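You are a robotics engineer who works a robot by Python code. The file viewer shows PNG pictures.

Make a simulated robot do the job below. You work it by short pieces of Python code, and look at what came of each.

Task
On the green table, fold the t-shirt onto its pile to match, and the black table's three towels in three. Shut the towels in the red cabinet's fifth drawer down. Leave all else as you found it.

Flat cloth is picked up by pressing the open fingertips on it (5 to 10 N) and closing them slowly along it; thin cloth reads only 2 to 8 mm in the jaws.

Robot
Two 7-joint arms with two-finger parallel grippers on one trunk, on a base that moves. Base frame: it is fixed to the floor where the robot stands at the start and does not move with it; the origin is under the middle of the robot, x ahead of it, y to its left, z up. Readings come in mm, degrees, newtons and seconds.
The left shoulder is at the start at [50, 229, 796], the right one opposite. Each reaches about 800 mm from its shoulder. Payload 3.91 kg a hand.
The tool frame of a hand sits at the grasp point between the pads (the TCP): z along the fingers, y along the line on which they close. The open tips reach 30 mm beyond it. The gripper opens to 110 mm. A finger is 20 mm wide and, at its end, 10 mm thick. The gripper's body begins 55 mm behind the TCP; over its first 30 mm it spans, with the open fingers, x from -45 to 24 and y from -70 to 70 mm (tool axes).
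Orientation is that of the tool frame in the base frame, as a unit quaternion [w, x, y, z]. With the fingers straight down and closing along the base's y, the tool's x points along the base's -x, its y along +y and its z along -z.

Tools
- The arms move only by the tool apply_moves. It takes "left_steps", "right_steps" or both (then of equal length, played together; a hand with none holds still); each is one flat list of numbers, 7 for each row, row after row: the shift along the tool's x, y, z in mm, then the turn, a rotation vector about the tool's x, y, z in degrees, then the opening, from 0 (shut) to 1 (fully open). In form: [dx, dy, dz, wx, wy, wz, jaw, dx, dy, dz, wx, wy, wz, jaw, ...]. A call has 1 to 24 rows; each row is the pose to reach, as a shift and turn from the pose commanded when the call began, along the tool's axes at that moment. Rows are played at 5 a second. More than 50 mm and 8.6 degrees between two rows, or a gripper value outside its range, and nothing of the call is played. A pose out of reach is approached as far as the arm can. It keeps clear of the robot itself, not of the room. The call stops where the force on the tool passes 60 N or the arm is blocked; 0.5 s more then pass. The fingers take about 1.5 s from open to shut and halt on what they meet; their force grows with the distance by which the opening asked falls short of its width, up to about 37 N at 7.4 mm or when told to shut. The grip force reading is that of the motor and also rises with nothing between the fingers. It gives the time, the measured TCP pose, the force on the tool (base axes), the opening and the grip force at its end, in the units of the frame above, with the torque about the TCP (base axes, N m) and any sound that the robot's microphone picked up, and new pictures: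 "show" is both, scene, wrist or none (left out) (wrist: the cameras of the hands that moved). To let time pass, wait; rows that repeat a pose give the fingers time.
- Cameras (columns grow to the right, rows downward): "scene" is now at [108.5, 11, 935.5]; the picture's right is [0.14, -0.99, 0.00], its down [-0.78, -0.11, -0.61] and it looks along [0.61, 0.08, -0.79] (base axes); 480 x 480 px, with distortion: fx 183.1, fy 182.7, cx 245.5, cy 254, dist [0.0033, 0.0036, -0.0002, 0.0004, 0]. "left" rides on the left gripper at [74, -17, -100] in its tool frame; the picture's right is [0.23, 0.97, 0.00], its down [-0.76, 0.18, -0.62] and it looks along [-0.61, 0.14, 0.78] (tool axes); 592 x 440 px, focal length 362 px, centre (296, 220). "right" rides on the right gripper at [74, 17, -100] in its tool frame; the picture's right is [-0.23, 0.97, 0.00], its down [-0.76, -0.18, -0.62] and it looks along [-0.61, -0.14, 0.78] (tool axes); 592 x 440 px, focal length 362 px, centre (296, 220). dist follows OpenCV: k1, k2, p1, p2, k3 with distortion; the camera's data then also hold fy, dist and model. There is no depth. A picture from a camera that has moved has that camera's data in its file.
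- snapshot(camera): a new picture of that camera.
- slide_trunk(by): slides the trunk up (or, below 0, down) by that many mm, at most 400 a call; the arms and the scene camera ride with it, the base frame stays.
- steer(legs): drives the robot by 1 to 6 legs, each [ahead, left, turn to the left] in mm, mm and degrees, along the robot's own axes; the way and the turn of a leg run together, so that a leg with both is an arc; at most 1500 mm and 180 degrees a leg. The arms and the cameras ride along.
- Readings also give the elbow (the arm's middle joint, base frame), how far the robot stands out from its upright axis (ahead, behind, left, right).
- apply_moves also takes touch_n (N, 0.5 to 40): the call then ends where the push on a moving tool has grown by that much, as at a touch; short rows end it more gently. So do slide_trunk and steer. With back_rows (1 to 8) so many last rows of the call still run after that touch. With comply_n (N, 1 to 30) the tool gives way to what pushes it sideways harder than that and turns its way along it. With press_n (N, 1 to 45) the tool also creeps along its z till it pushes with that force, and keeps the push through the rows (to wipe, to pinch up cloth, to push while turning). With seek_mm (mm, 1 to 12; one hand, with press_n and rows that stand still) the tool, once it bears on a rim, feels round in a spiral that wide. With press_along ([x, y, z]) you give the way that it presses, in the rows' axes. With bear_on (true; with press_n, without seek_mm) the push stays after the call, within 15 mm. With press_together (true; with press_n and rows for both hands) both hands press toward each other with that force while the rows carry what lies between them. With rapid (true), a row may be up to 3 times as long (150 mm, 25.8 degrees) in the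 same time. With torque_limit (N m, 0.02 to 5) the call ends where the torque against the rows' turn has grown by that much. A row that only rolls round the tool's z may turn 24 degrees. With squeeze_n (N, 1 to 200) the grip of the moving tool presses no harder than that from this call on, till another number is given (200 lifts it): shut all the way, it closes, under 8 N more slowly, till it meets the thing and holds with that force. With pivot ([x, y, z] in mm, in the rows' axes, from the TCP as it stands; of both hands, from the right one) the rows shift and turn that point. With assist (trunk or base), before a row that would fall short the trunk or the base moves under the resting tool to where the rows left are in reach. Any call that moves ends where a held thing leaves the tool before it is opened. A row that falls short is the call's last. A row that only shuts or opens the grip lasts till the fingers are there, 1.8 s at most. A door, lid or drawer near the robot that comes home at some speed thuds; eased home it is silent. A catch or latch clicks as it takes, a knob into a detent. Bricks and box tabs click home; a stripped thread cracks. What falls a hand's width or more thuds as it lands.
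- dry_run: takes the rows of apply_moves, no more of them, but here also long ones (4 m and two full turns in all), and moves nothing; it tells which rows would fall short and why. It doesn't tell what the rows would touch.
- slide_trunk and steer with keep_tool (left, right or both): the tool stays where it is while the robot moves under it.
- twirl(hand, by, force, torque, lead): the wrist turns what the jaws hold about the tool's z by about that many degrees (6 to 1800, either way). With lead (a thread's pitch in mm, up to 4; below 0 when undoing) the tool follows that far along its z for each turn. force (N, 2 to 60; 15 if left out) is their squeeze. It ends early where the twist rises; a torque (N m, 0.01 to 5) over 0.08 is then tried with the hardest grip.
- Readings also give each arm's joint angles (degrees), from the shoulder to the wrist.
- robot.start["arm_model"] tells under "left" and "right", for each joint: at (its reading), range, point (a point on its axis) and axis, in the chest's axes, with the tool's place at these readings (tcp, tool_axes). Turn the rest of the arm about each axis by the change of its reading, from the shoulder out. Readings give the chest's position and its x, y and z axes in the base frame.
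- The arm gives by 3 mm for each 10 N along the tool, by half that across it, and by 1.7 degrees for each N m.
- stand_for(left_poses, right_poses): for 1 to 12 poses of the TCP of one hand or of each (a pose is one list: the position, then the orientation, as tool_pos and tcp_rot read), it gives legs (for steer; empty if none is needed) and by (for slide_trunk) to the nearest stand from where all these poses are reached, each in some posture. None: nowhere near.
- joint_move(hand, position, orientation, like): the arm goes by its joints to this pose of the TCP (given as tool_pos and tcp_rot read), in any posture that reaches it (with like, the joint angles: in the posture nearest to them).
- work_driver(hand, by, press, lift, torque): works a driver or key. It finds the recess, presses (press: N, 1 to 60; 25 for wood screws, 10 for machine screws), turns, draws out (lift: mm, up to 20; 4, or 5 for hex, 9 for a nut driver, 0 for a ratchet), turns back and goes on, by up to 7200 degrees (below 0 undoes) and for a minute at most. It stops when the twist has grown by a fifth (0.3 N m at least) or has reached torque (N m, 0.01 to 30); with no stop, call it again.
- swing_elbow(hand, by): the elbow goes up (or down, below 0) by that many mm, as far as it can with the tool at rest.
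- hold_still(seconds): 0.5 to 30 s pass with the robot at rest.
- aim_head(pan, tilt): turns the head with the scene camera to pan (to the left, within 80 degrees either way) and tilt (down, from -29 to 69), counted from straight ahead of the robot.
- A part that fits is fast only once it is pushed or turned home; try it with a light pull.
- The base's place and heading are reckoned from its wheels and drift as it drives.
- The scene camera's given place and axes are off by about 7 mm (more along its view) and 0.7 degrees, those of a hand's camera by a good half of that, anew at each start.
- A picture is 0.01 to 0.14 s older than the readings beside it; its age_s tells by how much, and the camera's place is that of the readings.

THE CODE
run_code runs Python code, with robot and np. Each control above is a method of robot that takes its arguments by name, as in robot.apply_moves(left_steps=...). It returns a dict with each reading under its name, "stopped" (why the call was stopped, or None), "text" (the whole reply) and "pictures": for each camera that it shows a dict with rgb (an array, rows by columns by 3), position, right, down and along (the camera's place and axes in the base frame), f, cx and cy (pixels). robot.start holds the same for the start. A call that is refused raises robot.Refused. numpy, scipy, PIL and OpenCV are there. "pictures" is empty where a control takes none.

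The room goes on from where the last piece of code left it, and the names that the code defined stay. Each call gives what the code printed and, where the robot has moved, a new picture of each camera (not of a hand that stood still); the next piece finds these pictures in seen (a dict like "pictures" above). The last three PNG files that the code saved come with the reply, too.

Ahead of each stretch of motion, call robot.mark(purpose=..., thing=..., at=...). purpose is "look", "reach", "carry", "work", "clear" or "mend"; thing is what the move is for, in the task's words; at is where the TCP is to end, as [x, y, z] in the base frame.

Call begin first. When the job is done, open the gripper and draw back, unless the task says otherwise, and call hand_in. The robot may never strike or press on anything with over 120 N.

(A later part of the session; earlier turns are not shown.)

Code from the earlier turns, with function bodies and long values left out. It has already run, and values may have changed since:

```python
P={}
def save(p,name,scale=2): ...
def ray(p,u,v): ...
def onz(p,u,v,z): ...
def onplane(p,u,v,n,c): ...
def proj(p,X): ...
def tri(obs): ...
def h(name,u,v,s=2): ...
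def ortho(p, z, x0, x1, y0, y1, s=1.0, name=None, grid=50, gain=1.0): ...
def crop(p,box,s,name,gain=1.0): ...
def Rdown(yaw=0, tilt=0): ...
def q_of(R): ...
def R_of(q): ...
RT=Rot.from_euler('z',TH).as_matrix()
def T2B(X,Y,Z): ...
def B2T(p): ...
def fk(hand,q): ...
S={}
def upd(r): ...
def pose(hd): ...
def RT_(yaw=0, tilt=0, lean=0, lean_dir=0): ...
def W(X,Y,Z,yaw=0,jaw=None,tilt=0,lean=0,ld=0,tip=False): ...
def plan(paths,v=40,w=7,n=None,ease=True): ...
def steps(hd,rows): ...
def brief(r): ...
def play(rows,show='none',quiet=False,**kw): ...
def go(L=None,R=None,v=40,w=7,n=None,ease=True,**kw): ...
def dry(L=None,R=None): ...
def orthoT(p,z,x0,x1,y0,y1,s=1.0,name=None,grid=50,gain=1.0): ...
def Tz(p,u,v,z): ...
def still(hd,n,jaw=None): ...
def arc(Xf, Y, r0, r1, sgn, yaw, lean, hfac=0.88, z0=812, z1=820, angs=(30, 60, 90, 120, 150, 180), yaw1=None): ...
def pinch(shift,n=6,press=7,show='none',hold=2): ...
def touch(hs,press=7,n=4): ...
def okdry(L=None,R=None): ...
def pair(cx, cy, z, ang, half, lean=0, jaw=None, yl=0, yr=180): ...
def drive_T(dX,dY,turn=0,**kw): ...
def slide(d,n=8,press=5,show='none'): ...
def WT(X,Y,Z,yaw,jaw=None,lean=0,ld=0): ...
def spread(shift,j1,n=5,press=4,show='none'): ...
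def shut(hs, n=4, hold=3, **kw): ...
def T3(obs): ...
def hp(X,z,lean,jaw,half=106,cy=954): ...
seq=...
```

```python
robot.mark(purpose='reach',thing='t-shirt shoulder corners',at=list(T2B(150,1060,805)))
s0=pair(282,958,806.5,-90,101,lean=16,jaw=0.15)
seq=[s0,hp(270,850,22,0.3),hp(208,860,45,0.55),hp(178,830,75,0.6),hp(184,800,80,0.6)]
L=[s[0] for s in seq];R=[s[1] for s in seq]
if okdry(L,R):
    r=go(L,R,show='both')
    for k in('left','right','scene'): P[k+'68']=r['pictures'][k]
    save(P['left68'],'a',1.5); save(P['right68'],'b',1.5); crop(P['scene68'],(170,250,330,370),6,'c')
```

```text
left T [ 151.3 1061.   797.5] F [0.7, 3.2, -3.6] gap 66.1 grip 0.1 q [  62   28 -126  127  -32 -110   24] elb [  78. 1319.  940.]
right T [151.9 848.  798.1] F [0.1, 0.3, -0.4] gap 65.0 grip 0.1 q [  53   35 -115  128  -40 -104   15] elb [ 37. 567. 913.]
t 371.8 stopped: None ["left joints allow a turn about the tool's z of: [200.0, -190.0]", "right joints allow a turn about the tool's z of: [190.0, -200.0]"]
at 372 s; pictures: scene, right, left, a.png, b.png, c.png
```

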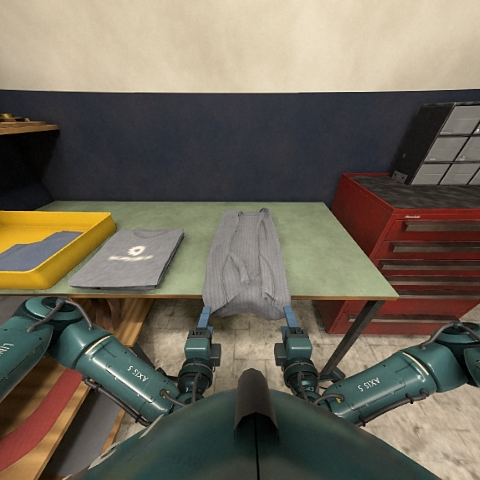

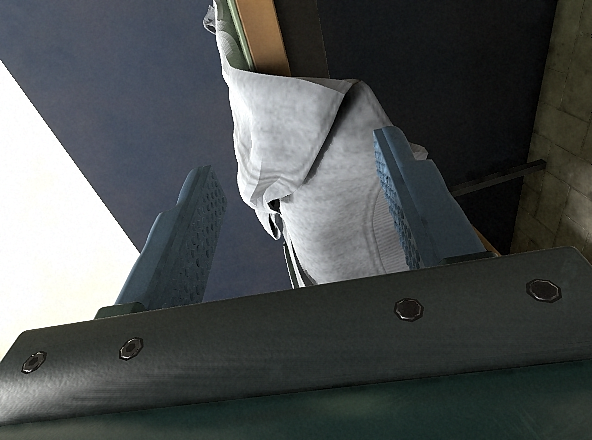

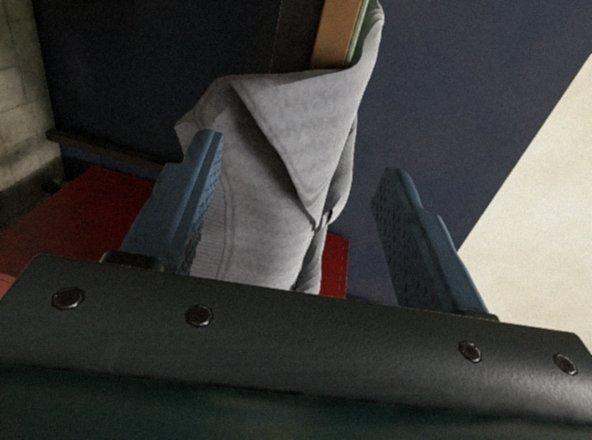

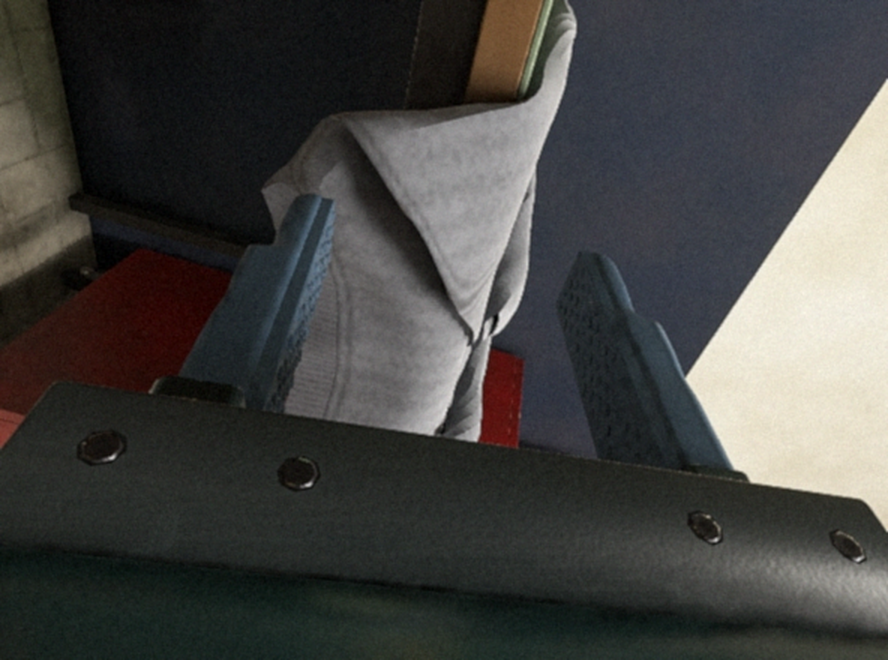

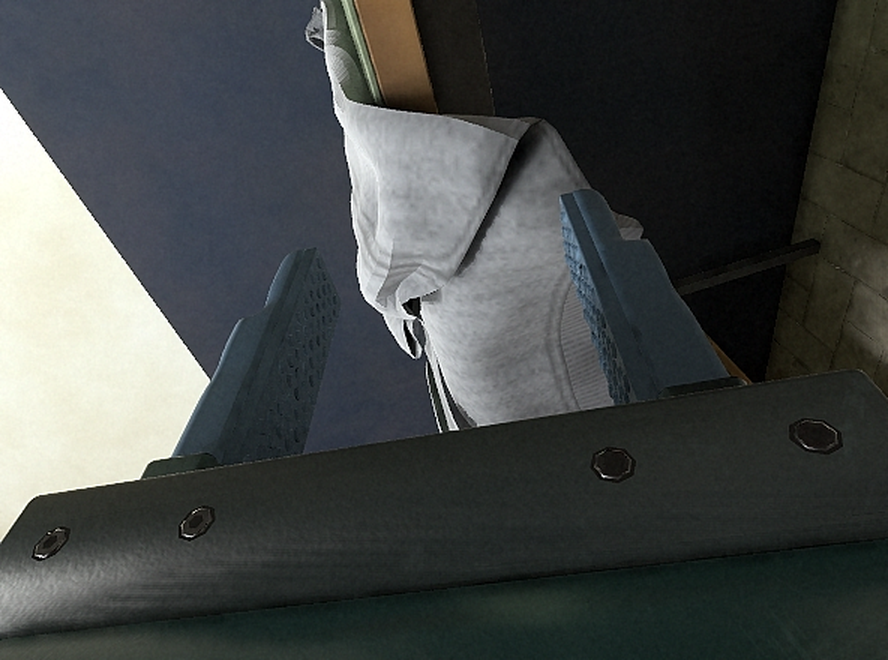

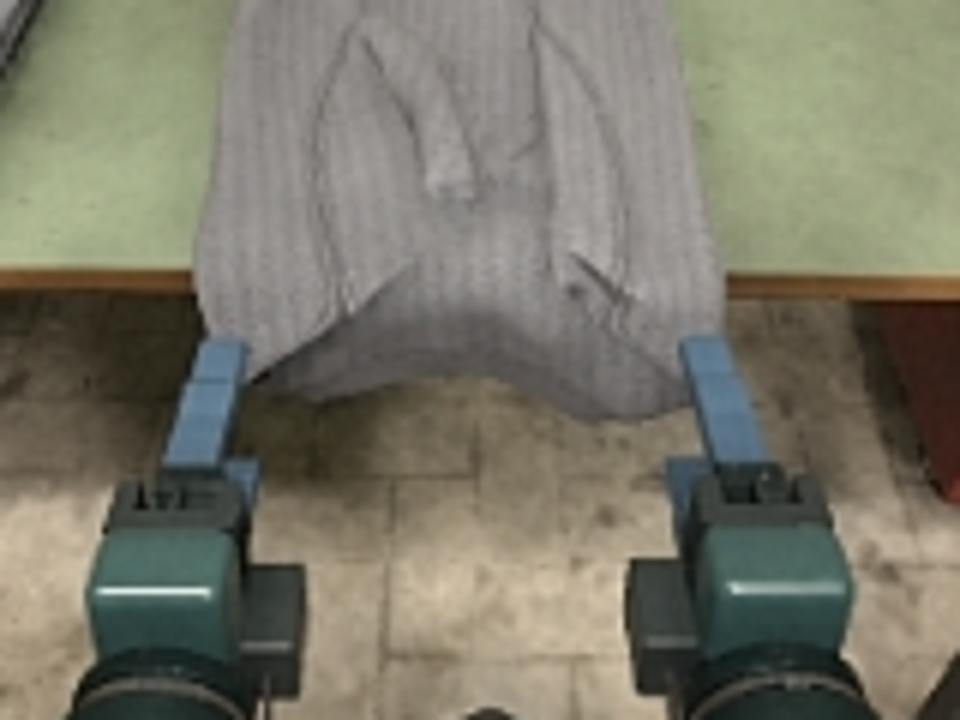

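```python
def onY(p,u,v,Y):
    o,w=ray(p,u,v); o=RT.T@o; w=RT.T@w; return (o+w*(Y-o[1])/w[1]).round(0)
def onX(p,u,v,X):
    o,w=ray(p,u,v); o=RT.T@o; w=RT.T@w; return (o+w*(X-o[0])/w[0]).round(0)
print('Lneck',T3([(P['left68'],175,126),(P['scene68'],170+312/6,250+400/6)]))
print('Rneck',T3([(P['right68'],427,155),(P['scene68'],170+590/6,250+418/6)]))
print('Lflap tip',T3([(P['left68'],313,226),(P['scene68'],170+345/6,250+318/6)]))
for X in(210,225,240): print(X,onX(P['left68'],228,77,X),onX(P['right68'],357,80,X))
print('edge',Tz(P['left68'],349,60,800),onY(P['left68'],349,60,1100),onY(P['right68'],256,70,820))
for hd in('left','right'):
    p,R_=pose(hd); print(hd,B2T(p+30*R_[:,2]),RT.T@R_[:,2])
print(S['chest position'])
```

```text
Lneck (array([ 245., 1030.,  713.]), [4.0, 4.0])
Rneck (array([230., 888., 715.]), [5.7, 5.7])
Lflap tip (array([ 224., 1004.,  811.]), [4.8, 4.8])
210 [ 210. 1077.  750.] [210. 831. 753.]
225 [ 225. 1072.  746.] [225. 836. 749.]
240 [ 240. 1066.  741.] [240. 841. 744.]
edge [ 382.8 1059.4  800. ] [ 202. 1100.  800.] [232. 820. 795.]
left [ 180.8 1060.9  791.8] [ 1.  -0.  -0.2]
right [181.4 847.9 792.4] [ 1.  -0.  -0.2]
[-157.9, 969.9, 1080.9]
at 372 s; pictures: none, as the robot has not moved
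```

```python
seq=[hp(198,774,80,1.0,half=104),hp(205,771,82,1.0,half=104),hp(275,772,84,1.0,half=104)]
L=[s[0] for s in seq];R=[s[1] for s in seq]
if okdry(L,R):
    r=go(L,R,v=25,show='both')
    for k in('left','right','scene'): P[k+'69']=r['pictures'][k]
    save(P['left69'],'a',1.5); save(P['right69'],'b',1.5); crop(P['scene69'],(170,250,330,370),6,'c')
```

```text
left T [ 245.3 1058.7  774.9] F [0.5, 3.7, -3.7] gap 109.8 grip 0.1 q [  55   31 -111  109  -38  -91   22] elb [  57. 1331.  919.]
right T [246.  849.6 775.7] F [0.3, 0.0, -0.3] gap 109.8 grip 0.1 q [  54   33 -109  110  -38  -89   22] elb [ 47. 576. 919.]
t 373.8 stopped: None ["left joints allow a turn about the tool's z of: [220.0, -190.0]", "right joints allow a turn about the tool's z of: [190.0, -220.0]"]
at 374 s; pictures: scene, right, left, a.png, b.png, c.png
```

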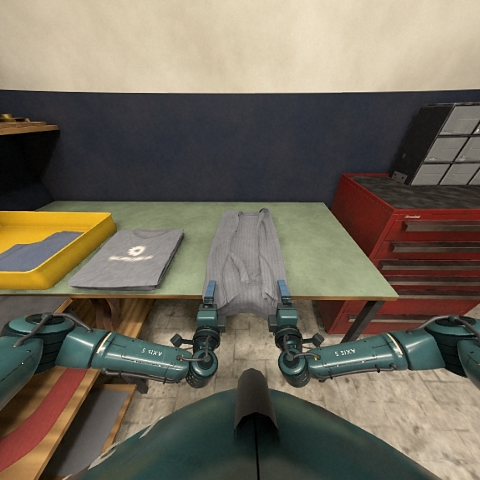

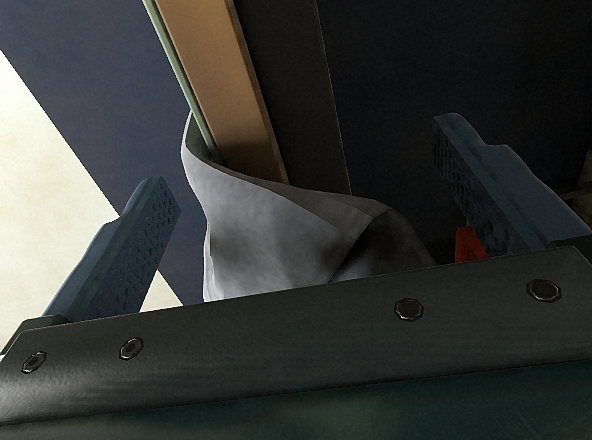

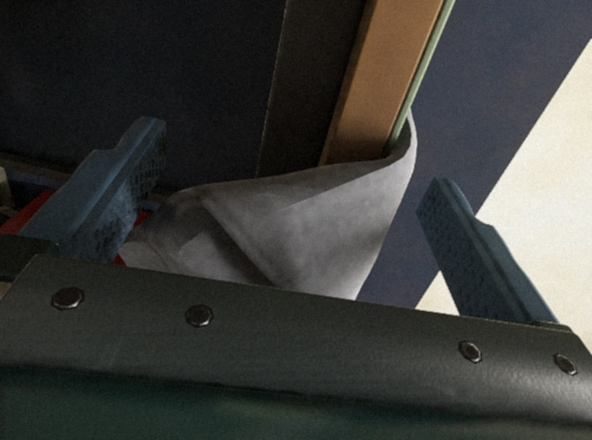

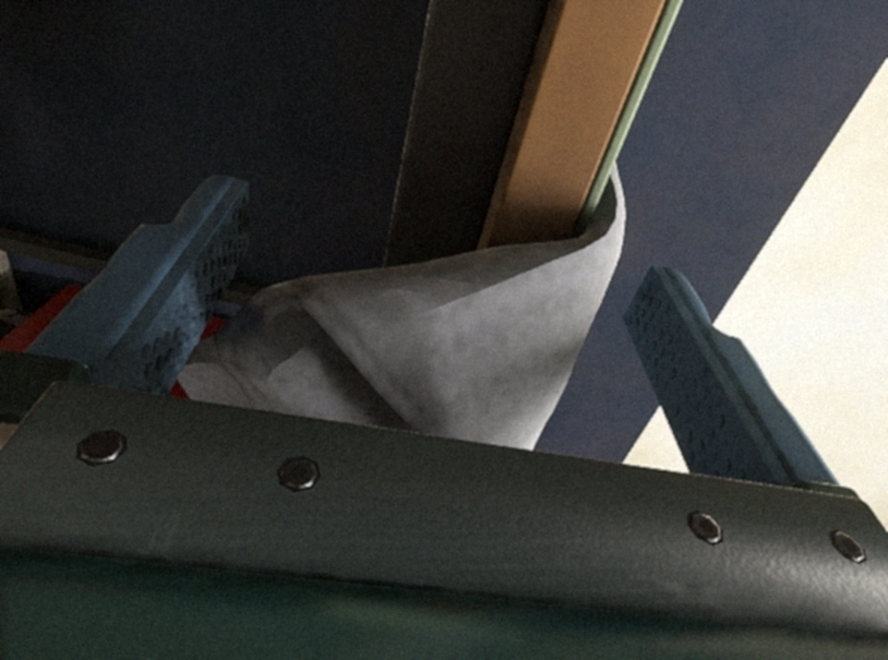

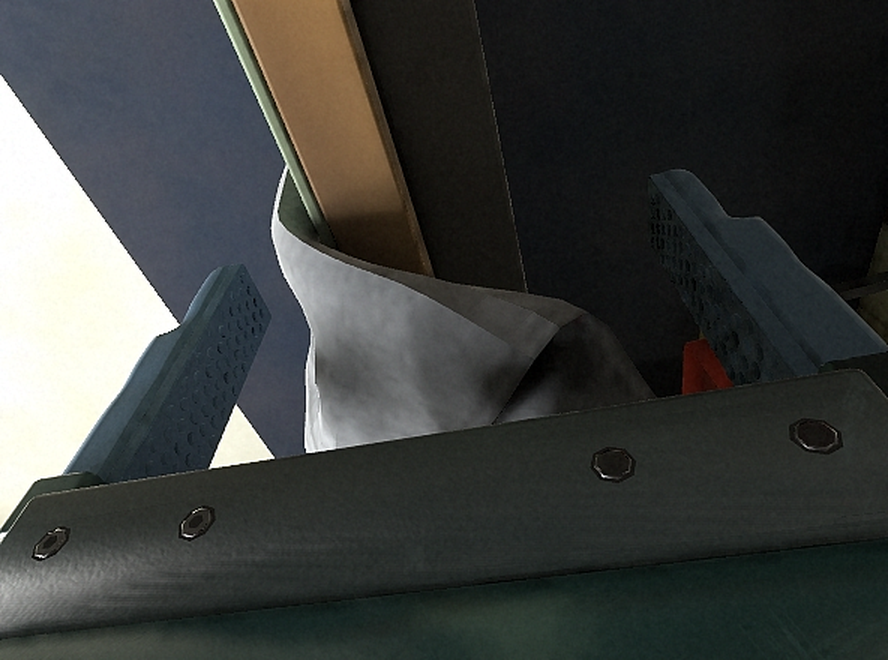

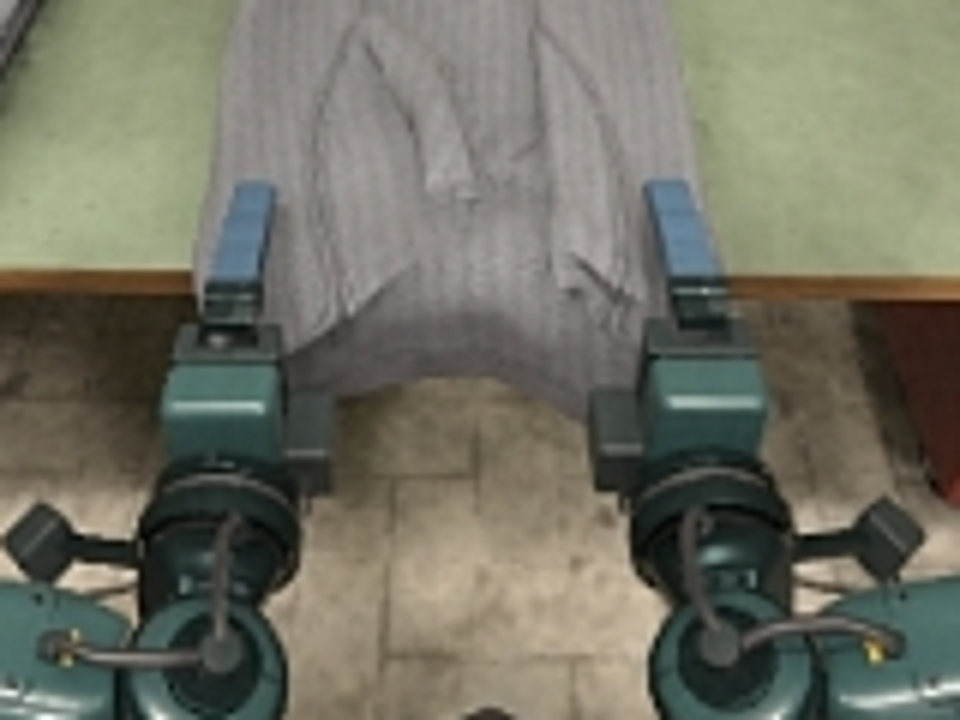

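```python
robot.mark(purpose='reach',thing='t-shirt shoulder corners',at=list(T2B(218,1058,808)))
seq=[hp(268,785,85,0.8,half=104),hp(238,797,87,0.55,half=104),hp(231,808,88,0.3,half=104),hp(249,810,88,0.22,half=104)]
L=[s[0] for s in seq];R=[s[1] for s in seq]
if okdry(L,R):
    r=go(L,R,v=14,show='both')
    for k in('left','right','scene'): P[k+'70']=r['pictures'][k]
    save(P['left70'],'a',1.5); save(P['right70'],'b',1.5); crop(P['scene70'],(170,250,330,370),6,'c')
```

```text
left T [ 219.2 1057.9  811.8] F [0.2, 3.5, -3.9] gap 22.4 grip 0.3 q [  56   33 -112  117  -41  -97   18] elb [  55. 1338.  924.]
right T [218.3 849.9 810.7] F [0.0, 0.0, -0.2] gap 23.2 grip 0.1 q [  55   35 -111  118  -43  -95   18] elb [ 45. 568. 924.]
t 376.2 stopped: None ["left joints allow a turn about the tool's z of: [220.0, -190.0]", "right joints allow a turn about the tool's z of: [190.0, -220.0]"]
at 376 s; pictures: scene, right, left, a.png, b.png, c.png
```

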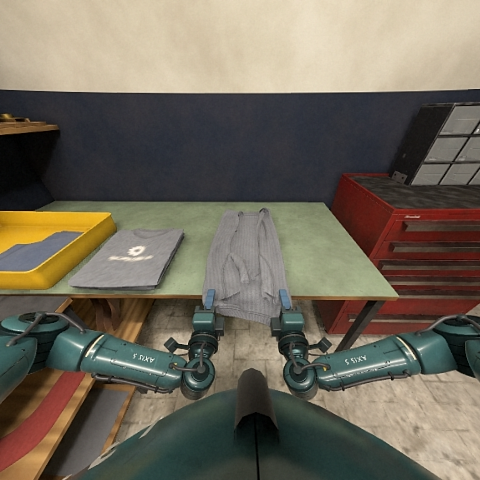

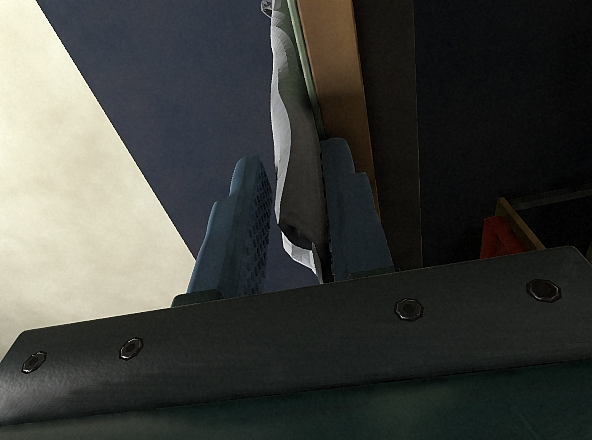

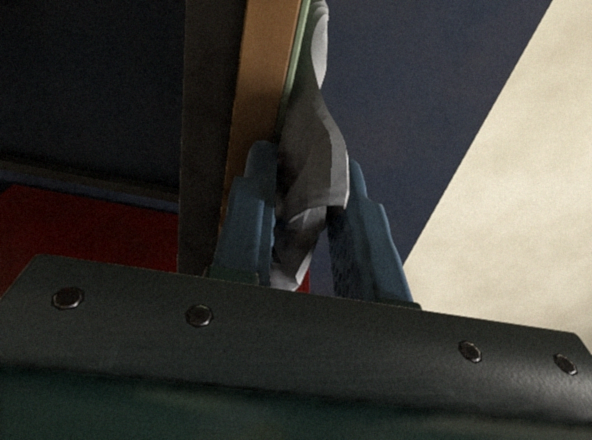

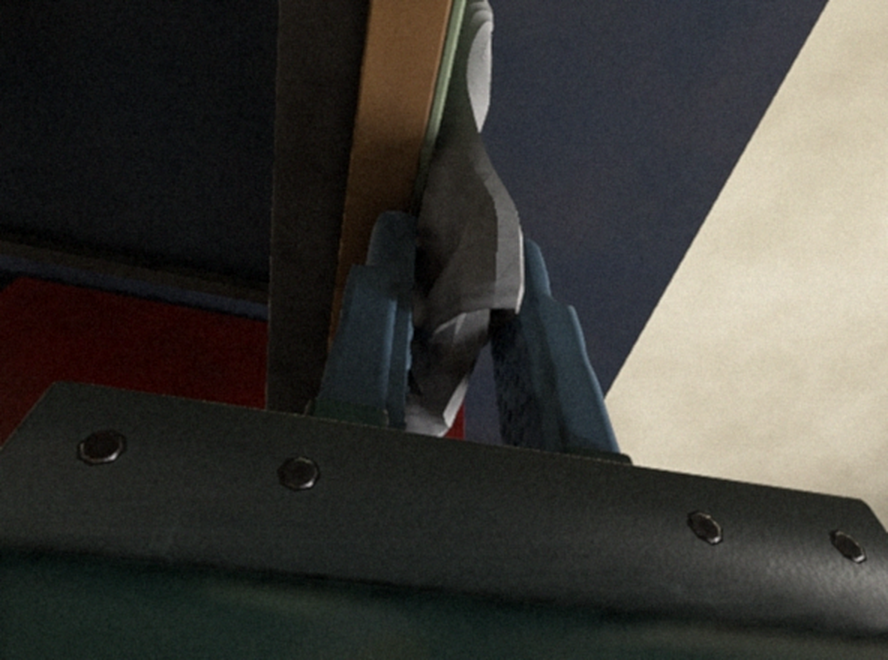

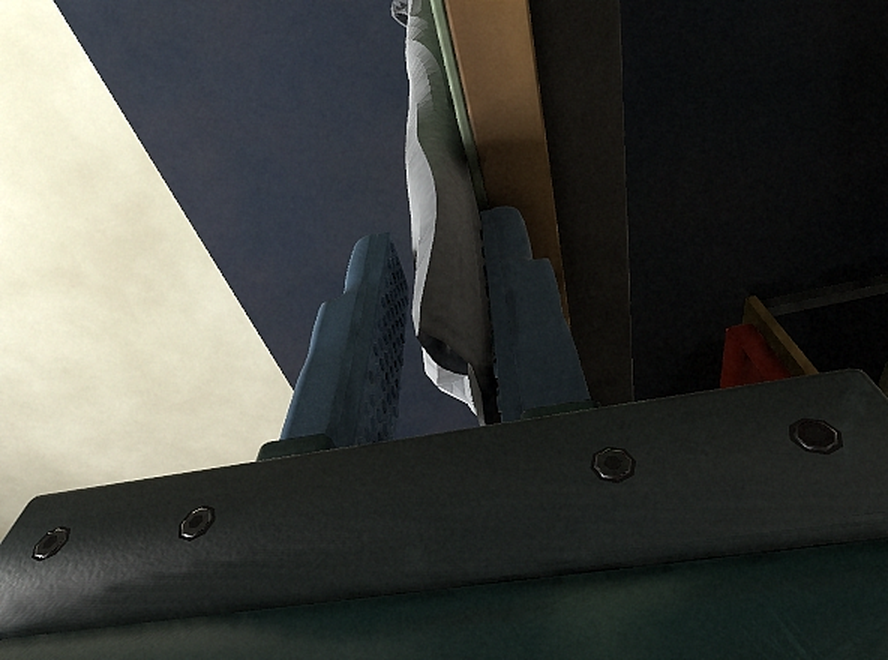

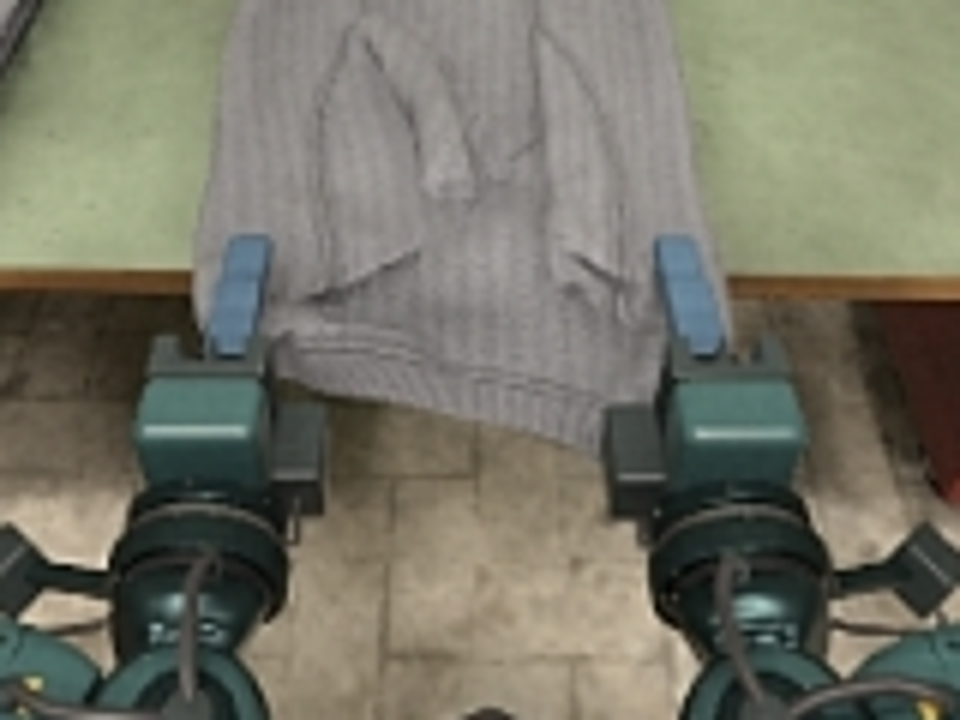

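```python
r=shut(['left','right'],n=1,hold=4)
def hp2(X,z,lean,jaw=0,half=104,cy=954): return pair(X,cy,z,-90,half,lean=lean,jaw=jaw)
seq=[hp2(240,850,75),hp2(230,930,50)]
print(okdry([s[0] for s in seq],[s[1] for s in seq]))
```

```text
left T [ 219. 1057.  812.] F [0.3, 3.6, -4.0] gap 5.7 grip 6.0 q [  56   33 -111  117  -41  -97   18] elb [  55. 1338.  924.]
right T [218.  850.2 810.7] F [0.0, 0.2, -0.3] gap 4.6 grip 37.0 q [  55   35 -111  118  -43  -95   18] elb [ 45. 568. 924.]
t 382.8 stopped: None ["left joints allow a turn about the tool's z of: [220.0, -190.0]", "right joints allow a turn about the tool's z of: [190.0, -220.0]"]
True
at 383 s; pictures: scene, right, left
```

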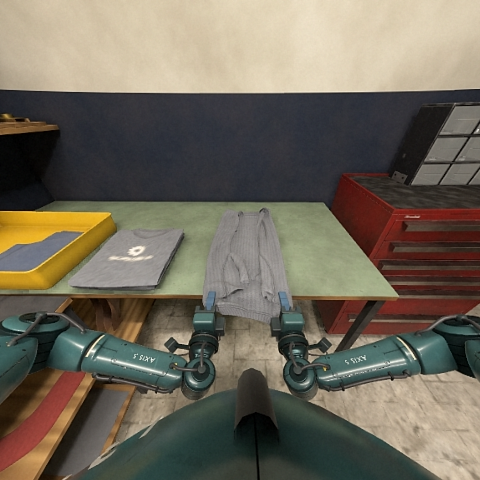

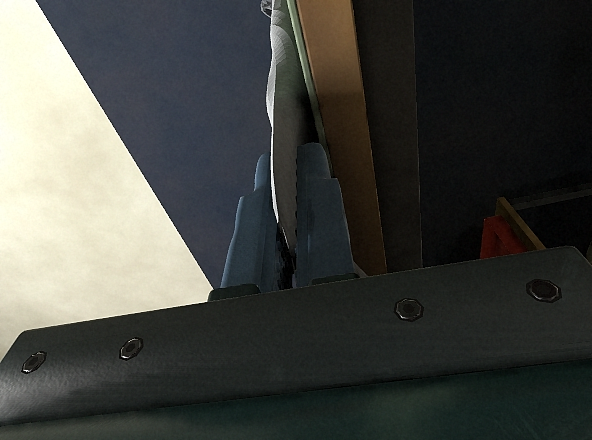

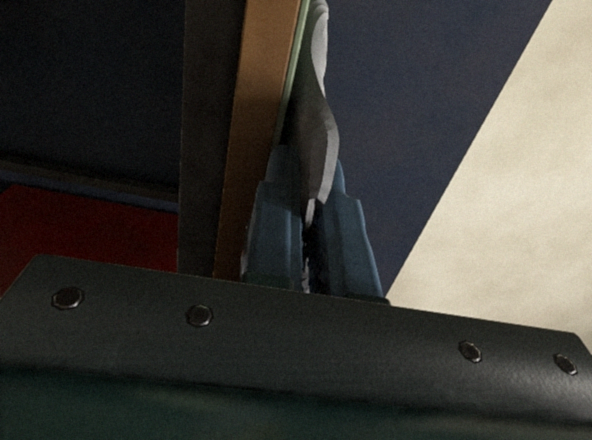

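```python
robot.mark(purpose='work',thing='t-shirt, fold in half',at=list(T2B(140,1058,1080)))
seq=[hp2(225,835,70),hp2(175,880,40),hp2(152,905,22)]
L=[s[0] for s in seq];R=[s[1] for s in seq]
if okdry(L,R):
    r=go(L,R,v=25)
    print(S['left_finger_gap'],S['left_grasp_force'])
    r=upd(robot.slide_trunk(by=135)); brief(r)
    P['scene71']=robot.snapshot(camera='scene')['pictures']['scene']
    P['left71']=robot.snapshot(camera='left')['pictures']['left']
    orthoT(P['scene71'],815,150,960,680,1560,1.1,'b',50,1.2); save(P['scene71'],'a',2)
```

```text
left T [ 141.  1058.5  932.2] F [-0.1, 0.4, -0.9] gap 5.3 grip 4.2 q [  80   36  -75  135   68 -105    3] elb [  95. 1351. 1044.]
right T [140.4 850.7 932. ] F [0.7, 0.2, -0.4] gap 4.2 grip 37.1 q [  80   37  -75  136   68 -104    2] elb [  88.  558. 1045.]
t 385.7 stopped: None ["left joints allow a turn about the tool's z of: [180.0, -170.0]", "right joints allow a turn about the tool's z of: [170.0, -180.0]"]
5.3 4.2
left T [ 141.  1059.  1066.3] F [0.0, 0.6, -1.3] gap 5.3 grip 5.0 q [  81   36  -75  135   69 -104    3] elb [  95. 1352. 1178.]
right T [ 140.   851.  1066.9] F [0.3, 0.1, -0.3] gap 4.2 grip 37.0 q [  81   37  -75  136   69 -104    3] elb [  89.  558. 1180.]
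t 388.1 stopped: None []
at 389 s; pictures: scene, right, left, b.png, a.png
```

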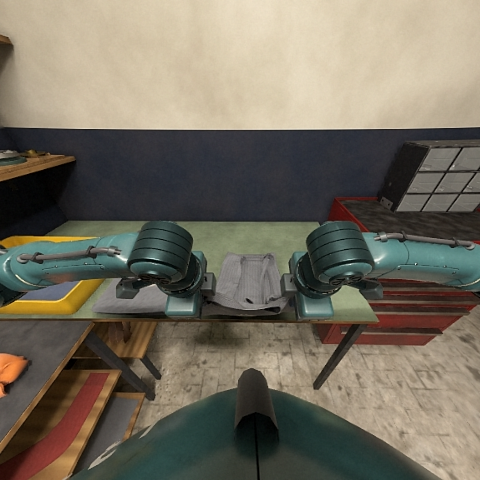

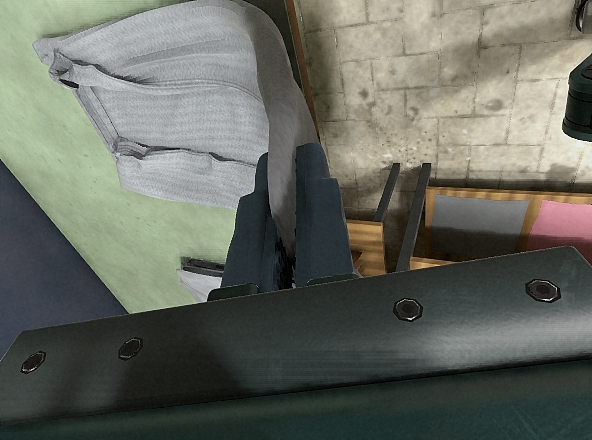

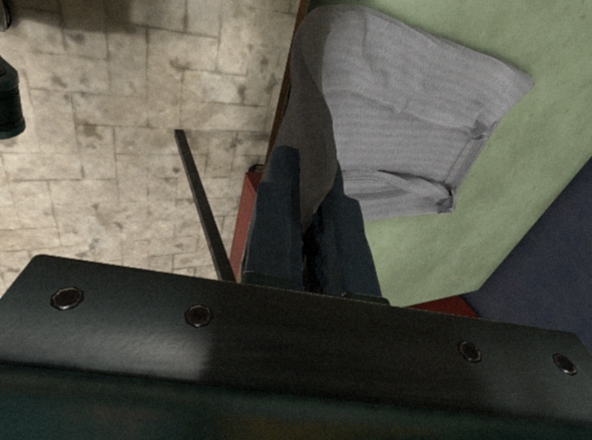

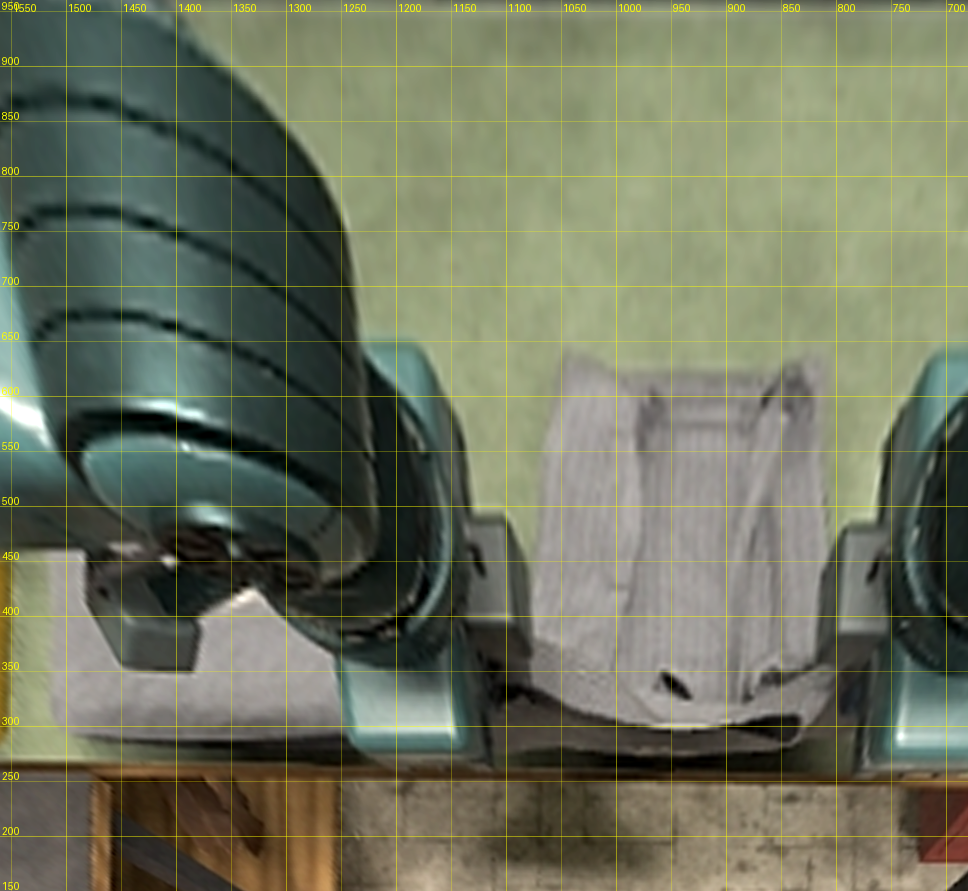

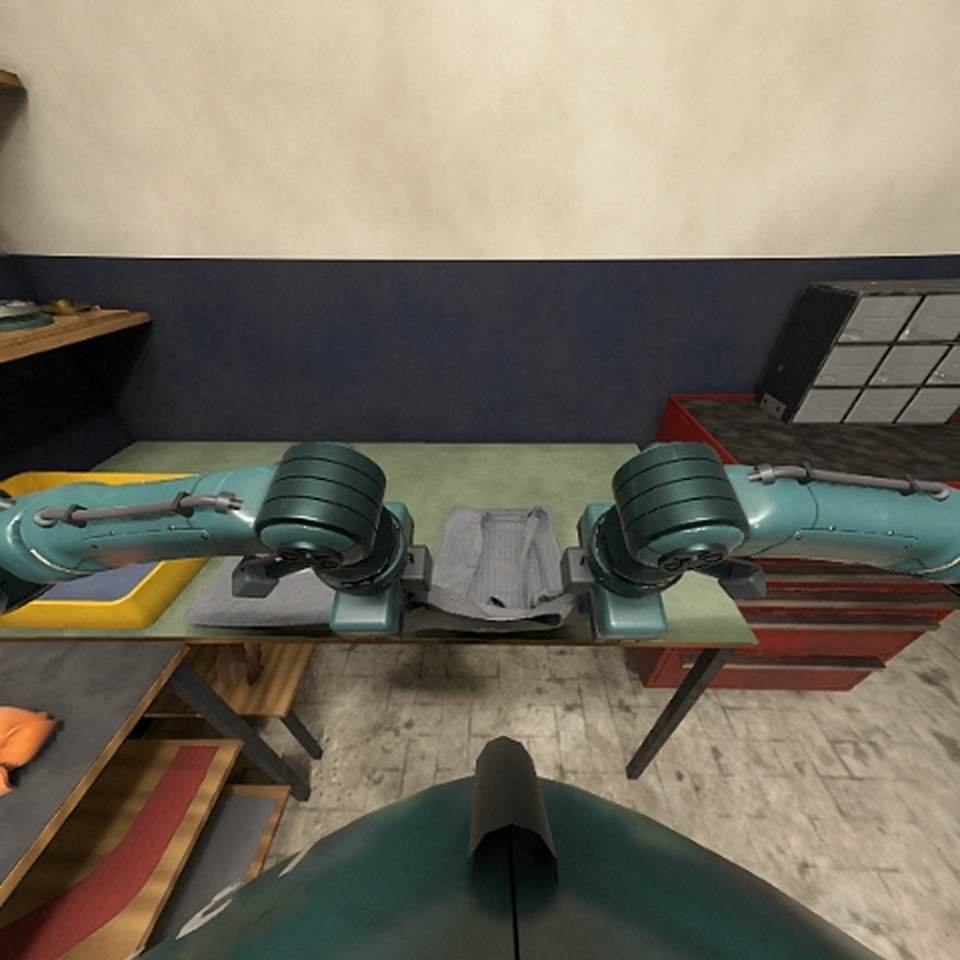

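```python
seq=[hp2(118,1048,14,cy=942),hp2(200,1050,10,cy=940),hp2(325,1042,-3,cy=938)]
L=[s[0] for s in seq];R=[s[1] for s in seq]
if okdry(L,R):
    r=go(L,R,v=28,show='both')
    for k in('left','right','scene'): P[k+'72']=r['pictures'][k]
    orthoT(P['left72'],808,220,720,760,1200,1.6,'a',50,1.3); orthoT(P['right72'],808,220,720,760,1200,1.6,'b',50,1.3)
```

```text
left T [ 326.6 1042.8 1072.6] F [-0.4, 0.2, -0.1] gap 5.3 grip 4.7 q [  88   18  -78   69   87 -102  -38] elb [ 136. 1261. 1212.]
right T [ 326.9  833.9 1072.2] F [0.1, 0.2, -0.3] gap 4.2 grip 36.8 q [  88   23  -78   72   87 -102  -41] elb [ 125.  626. 1212.]
t 391.8 stopped: None ["left joints allow a turn about the tool's z of: [130.0, -210.0]", "right joints allow a turn about the tool's z of: [210.0, -130.0]"]
at 392 s; pictures: scene, right, left, a.png, b.png
```

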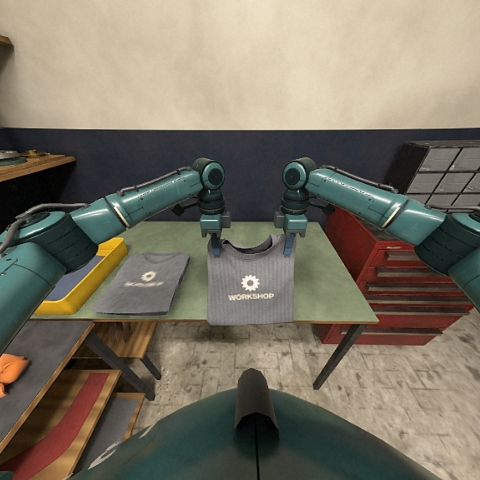

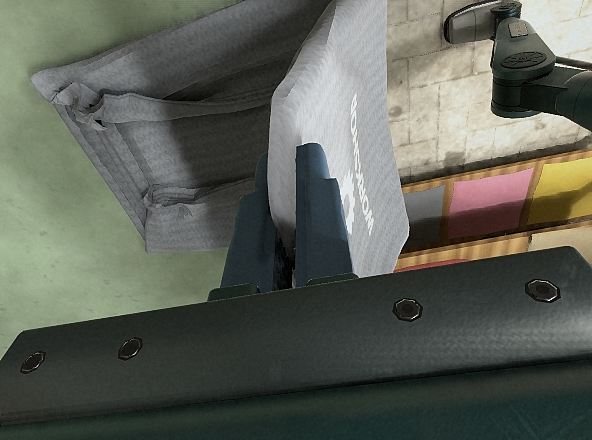

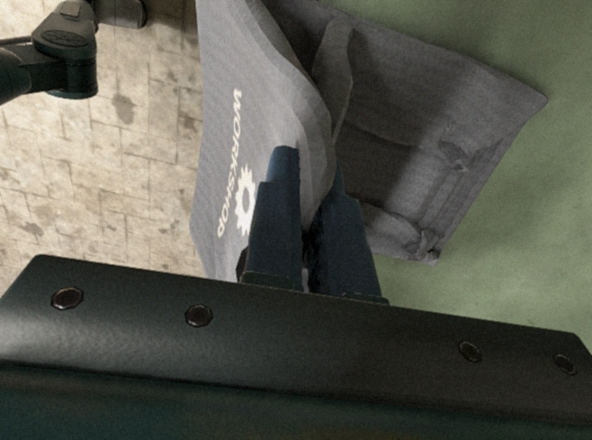

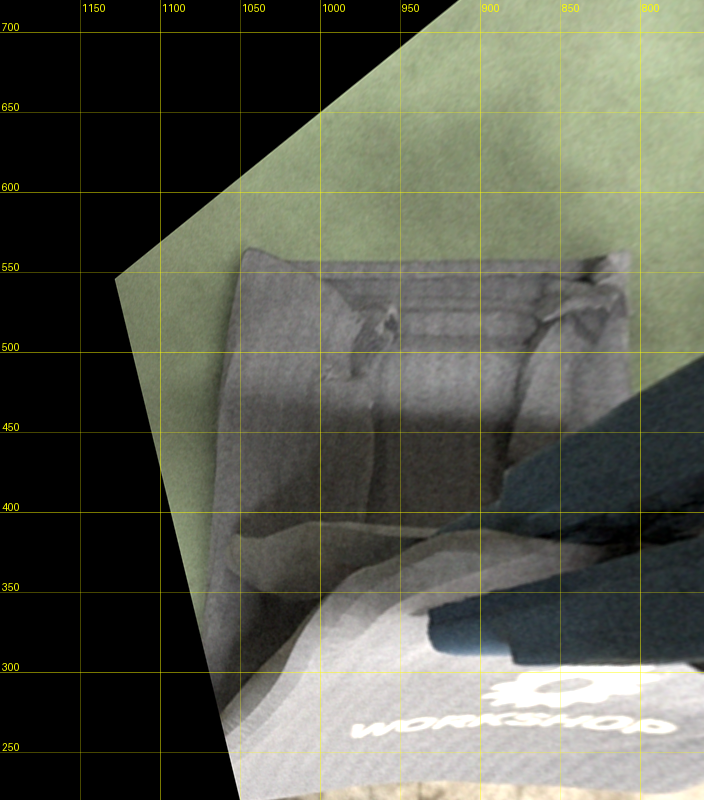

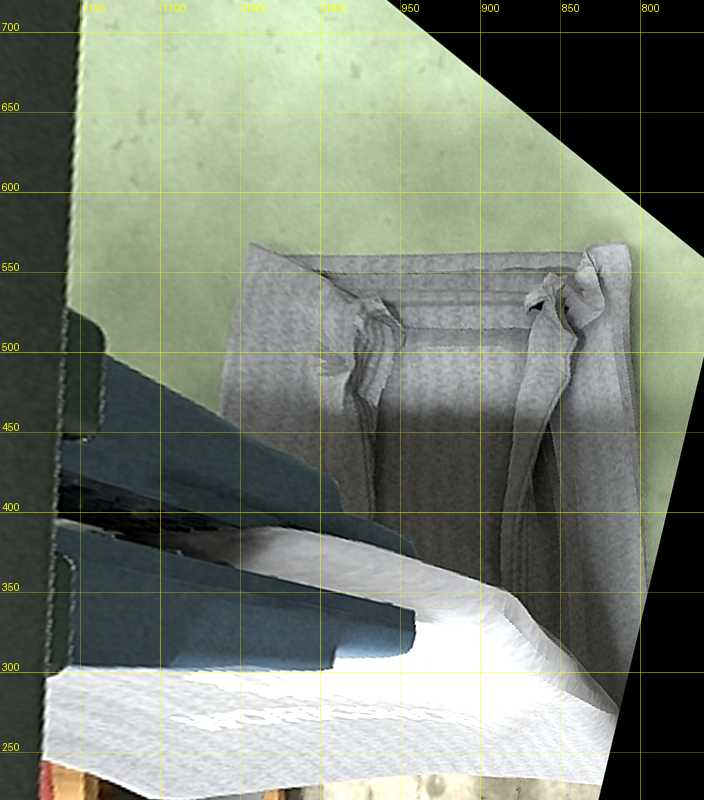

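```python
robot.mark(purpose='work',thing='t-shirt, fold in half',at=list(T2B(545,1015,850)))
r=drive_T(275,-25,keep_tool='both')
seq=[hp2(415,1012,-14,cy=930),hp2(452,965,-20,cy=925),hp2(483,920,-26,cy=920),hp2(509,878,-32,cy=915),hp2(524,845,-36,cy=912),hp2(530,830,-38,cy=912)]
L=[s[0] for s in seq];R=[s[1] for s in seq]
print(okdry(L,R))
```

```text
left T [ 324.8 1042.  1072.8] F [-0.1, 0.3, -0.2] gap 5.3 grip 4.7 q [  85   38  -74  137  100 -101   11] elb [ 366. 1334. 1199.]
right T [ 325.6  833.4 1072.8] F [0.3, 0.2, -0.3] gap 4.2 grip 37.4 q [  86   35  -75  135  100 -101   11] elb [ 371.  541. 1202.]
t 398.4 stopped: None []
base T [  59.9  932.  1214.5] heading T -0.3999999999999999 [380.0, 300.0, 470.0, 450.0]
True
at 399 s; pictures: scene
```

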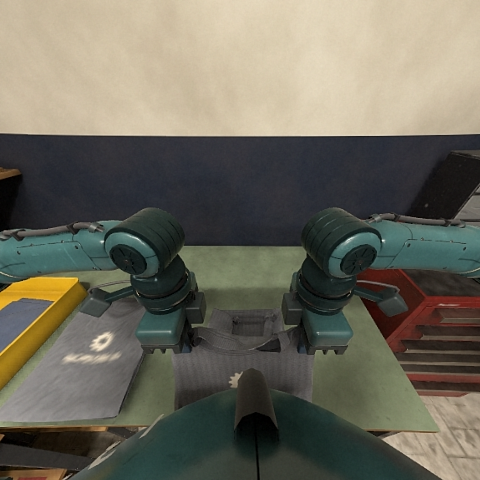

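```python
seq=[hp2(415,1012,-14,cy=932),hp2(452,965,-20,cy=927),hp2(483,920,-26,cy=922),hp2(509,878,-32,cy=917),hp2(524,848,-37,cy=914),hp2(530,834,-40,cy=914)]
L=[s[0] for s in seq];R=[s[1] for s in seq]
if okdry(L,R):
    r=go(L,R,v=24,show='both')
    for k in('left','right','scene'): P[k+'73']=r['pictures'][k]
    orthoT(P['scene73'],828,220,720,700,1560,1.1,'a',50,1.3); save(P['left73'],'b',1.5); save(P['right73'],'c',1.5)
```

```text
left hand would fall short: row 6 (row 6: the arm is stretched; short by 6.0 mm and 1.0 degrees; the last pose is in reach with the trunk moved by -50.0 mm; with assist the robot looks for a place from which the rows are in reach)
at 399 s; pictures: scene
```

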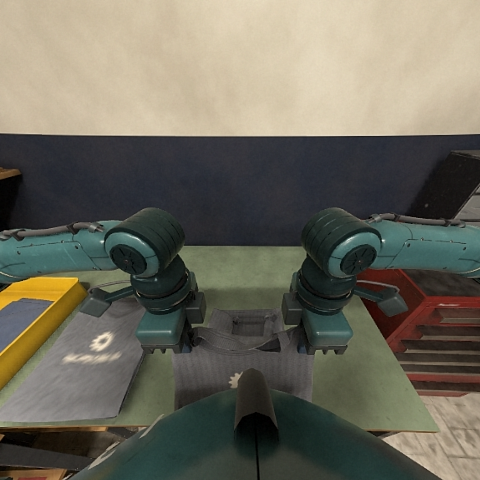

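```python
seq=[hp2(415,1012,-14,cy=932),hp2(452,965,-20,cy=927),hp2(483,920,-26,cy=922),hp2(509,878,-32,cy=917),hp2(524,848,-35,cy=914),hp2(530,834,-35,cy=914)]
L=[s[0] for s in seq];R=[s[1] for s in seq]
if okdry(L,R):
    r=go(L,R,v=24,show='both')
    for k in('left','right','scene'): P[k+'73']=r['pictures'][k]
    orthoT(P['scene73'],828,220,720,700,1560,1.1,'a',50,1.3); save(P['left73'],'b',1.5); save(P['right73'],'c',1.5)
```

```text
left T [ 547.4 1017.5  859.1] F [-0.2, 0.3, 0.3] gap 5.3 grip 4.8 q [  70    0  -88   28   95 -104  -61] elb [ 399. 1143. 1107.]
right T [547.3 809.5 858.5] F [0.0, 0.0, 0.5] gap 4.2 grip 36.7 q [  70    6  -89   34   96 -104  -62] elb [ 397.  690. 1107.]
t 403.0 stopped: None ["left joints allow a turn about the tool's z of: [110.0, -230.0]", "right joints allow a turn about the tool's z of: [230.0, -110.0]"]
at 403 s; pictures: scene, right, left, a.png, b.png, c.png
```

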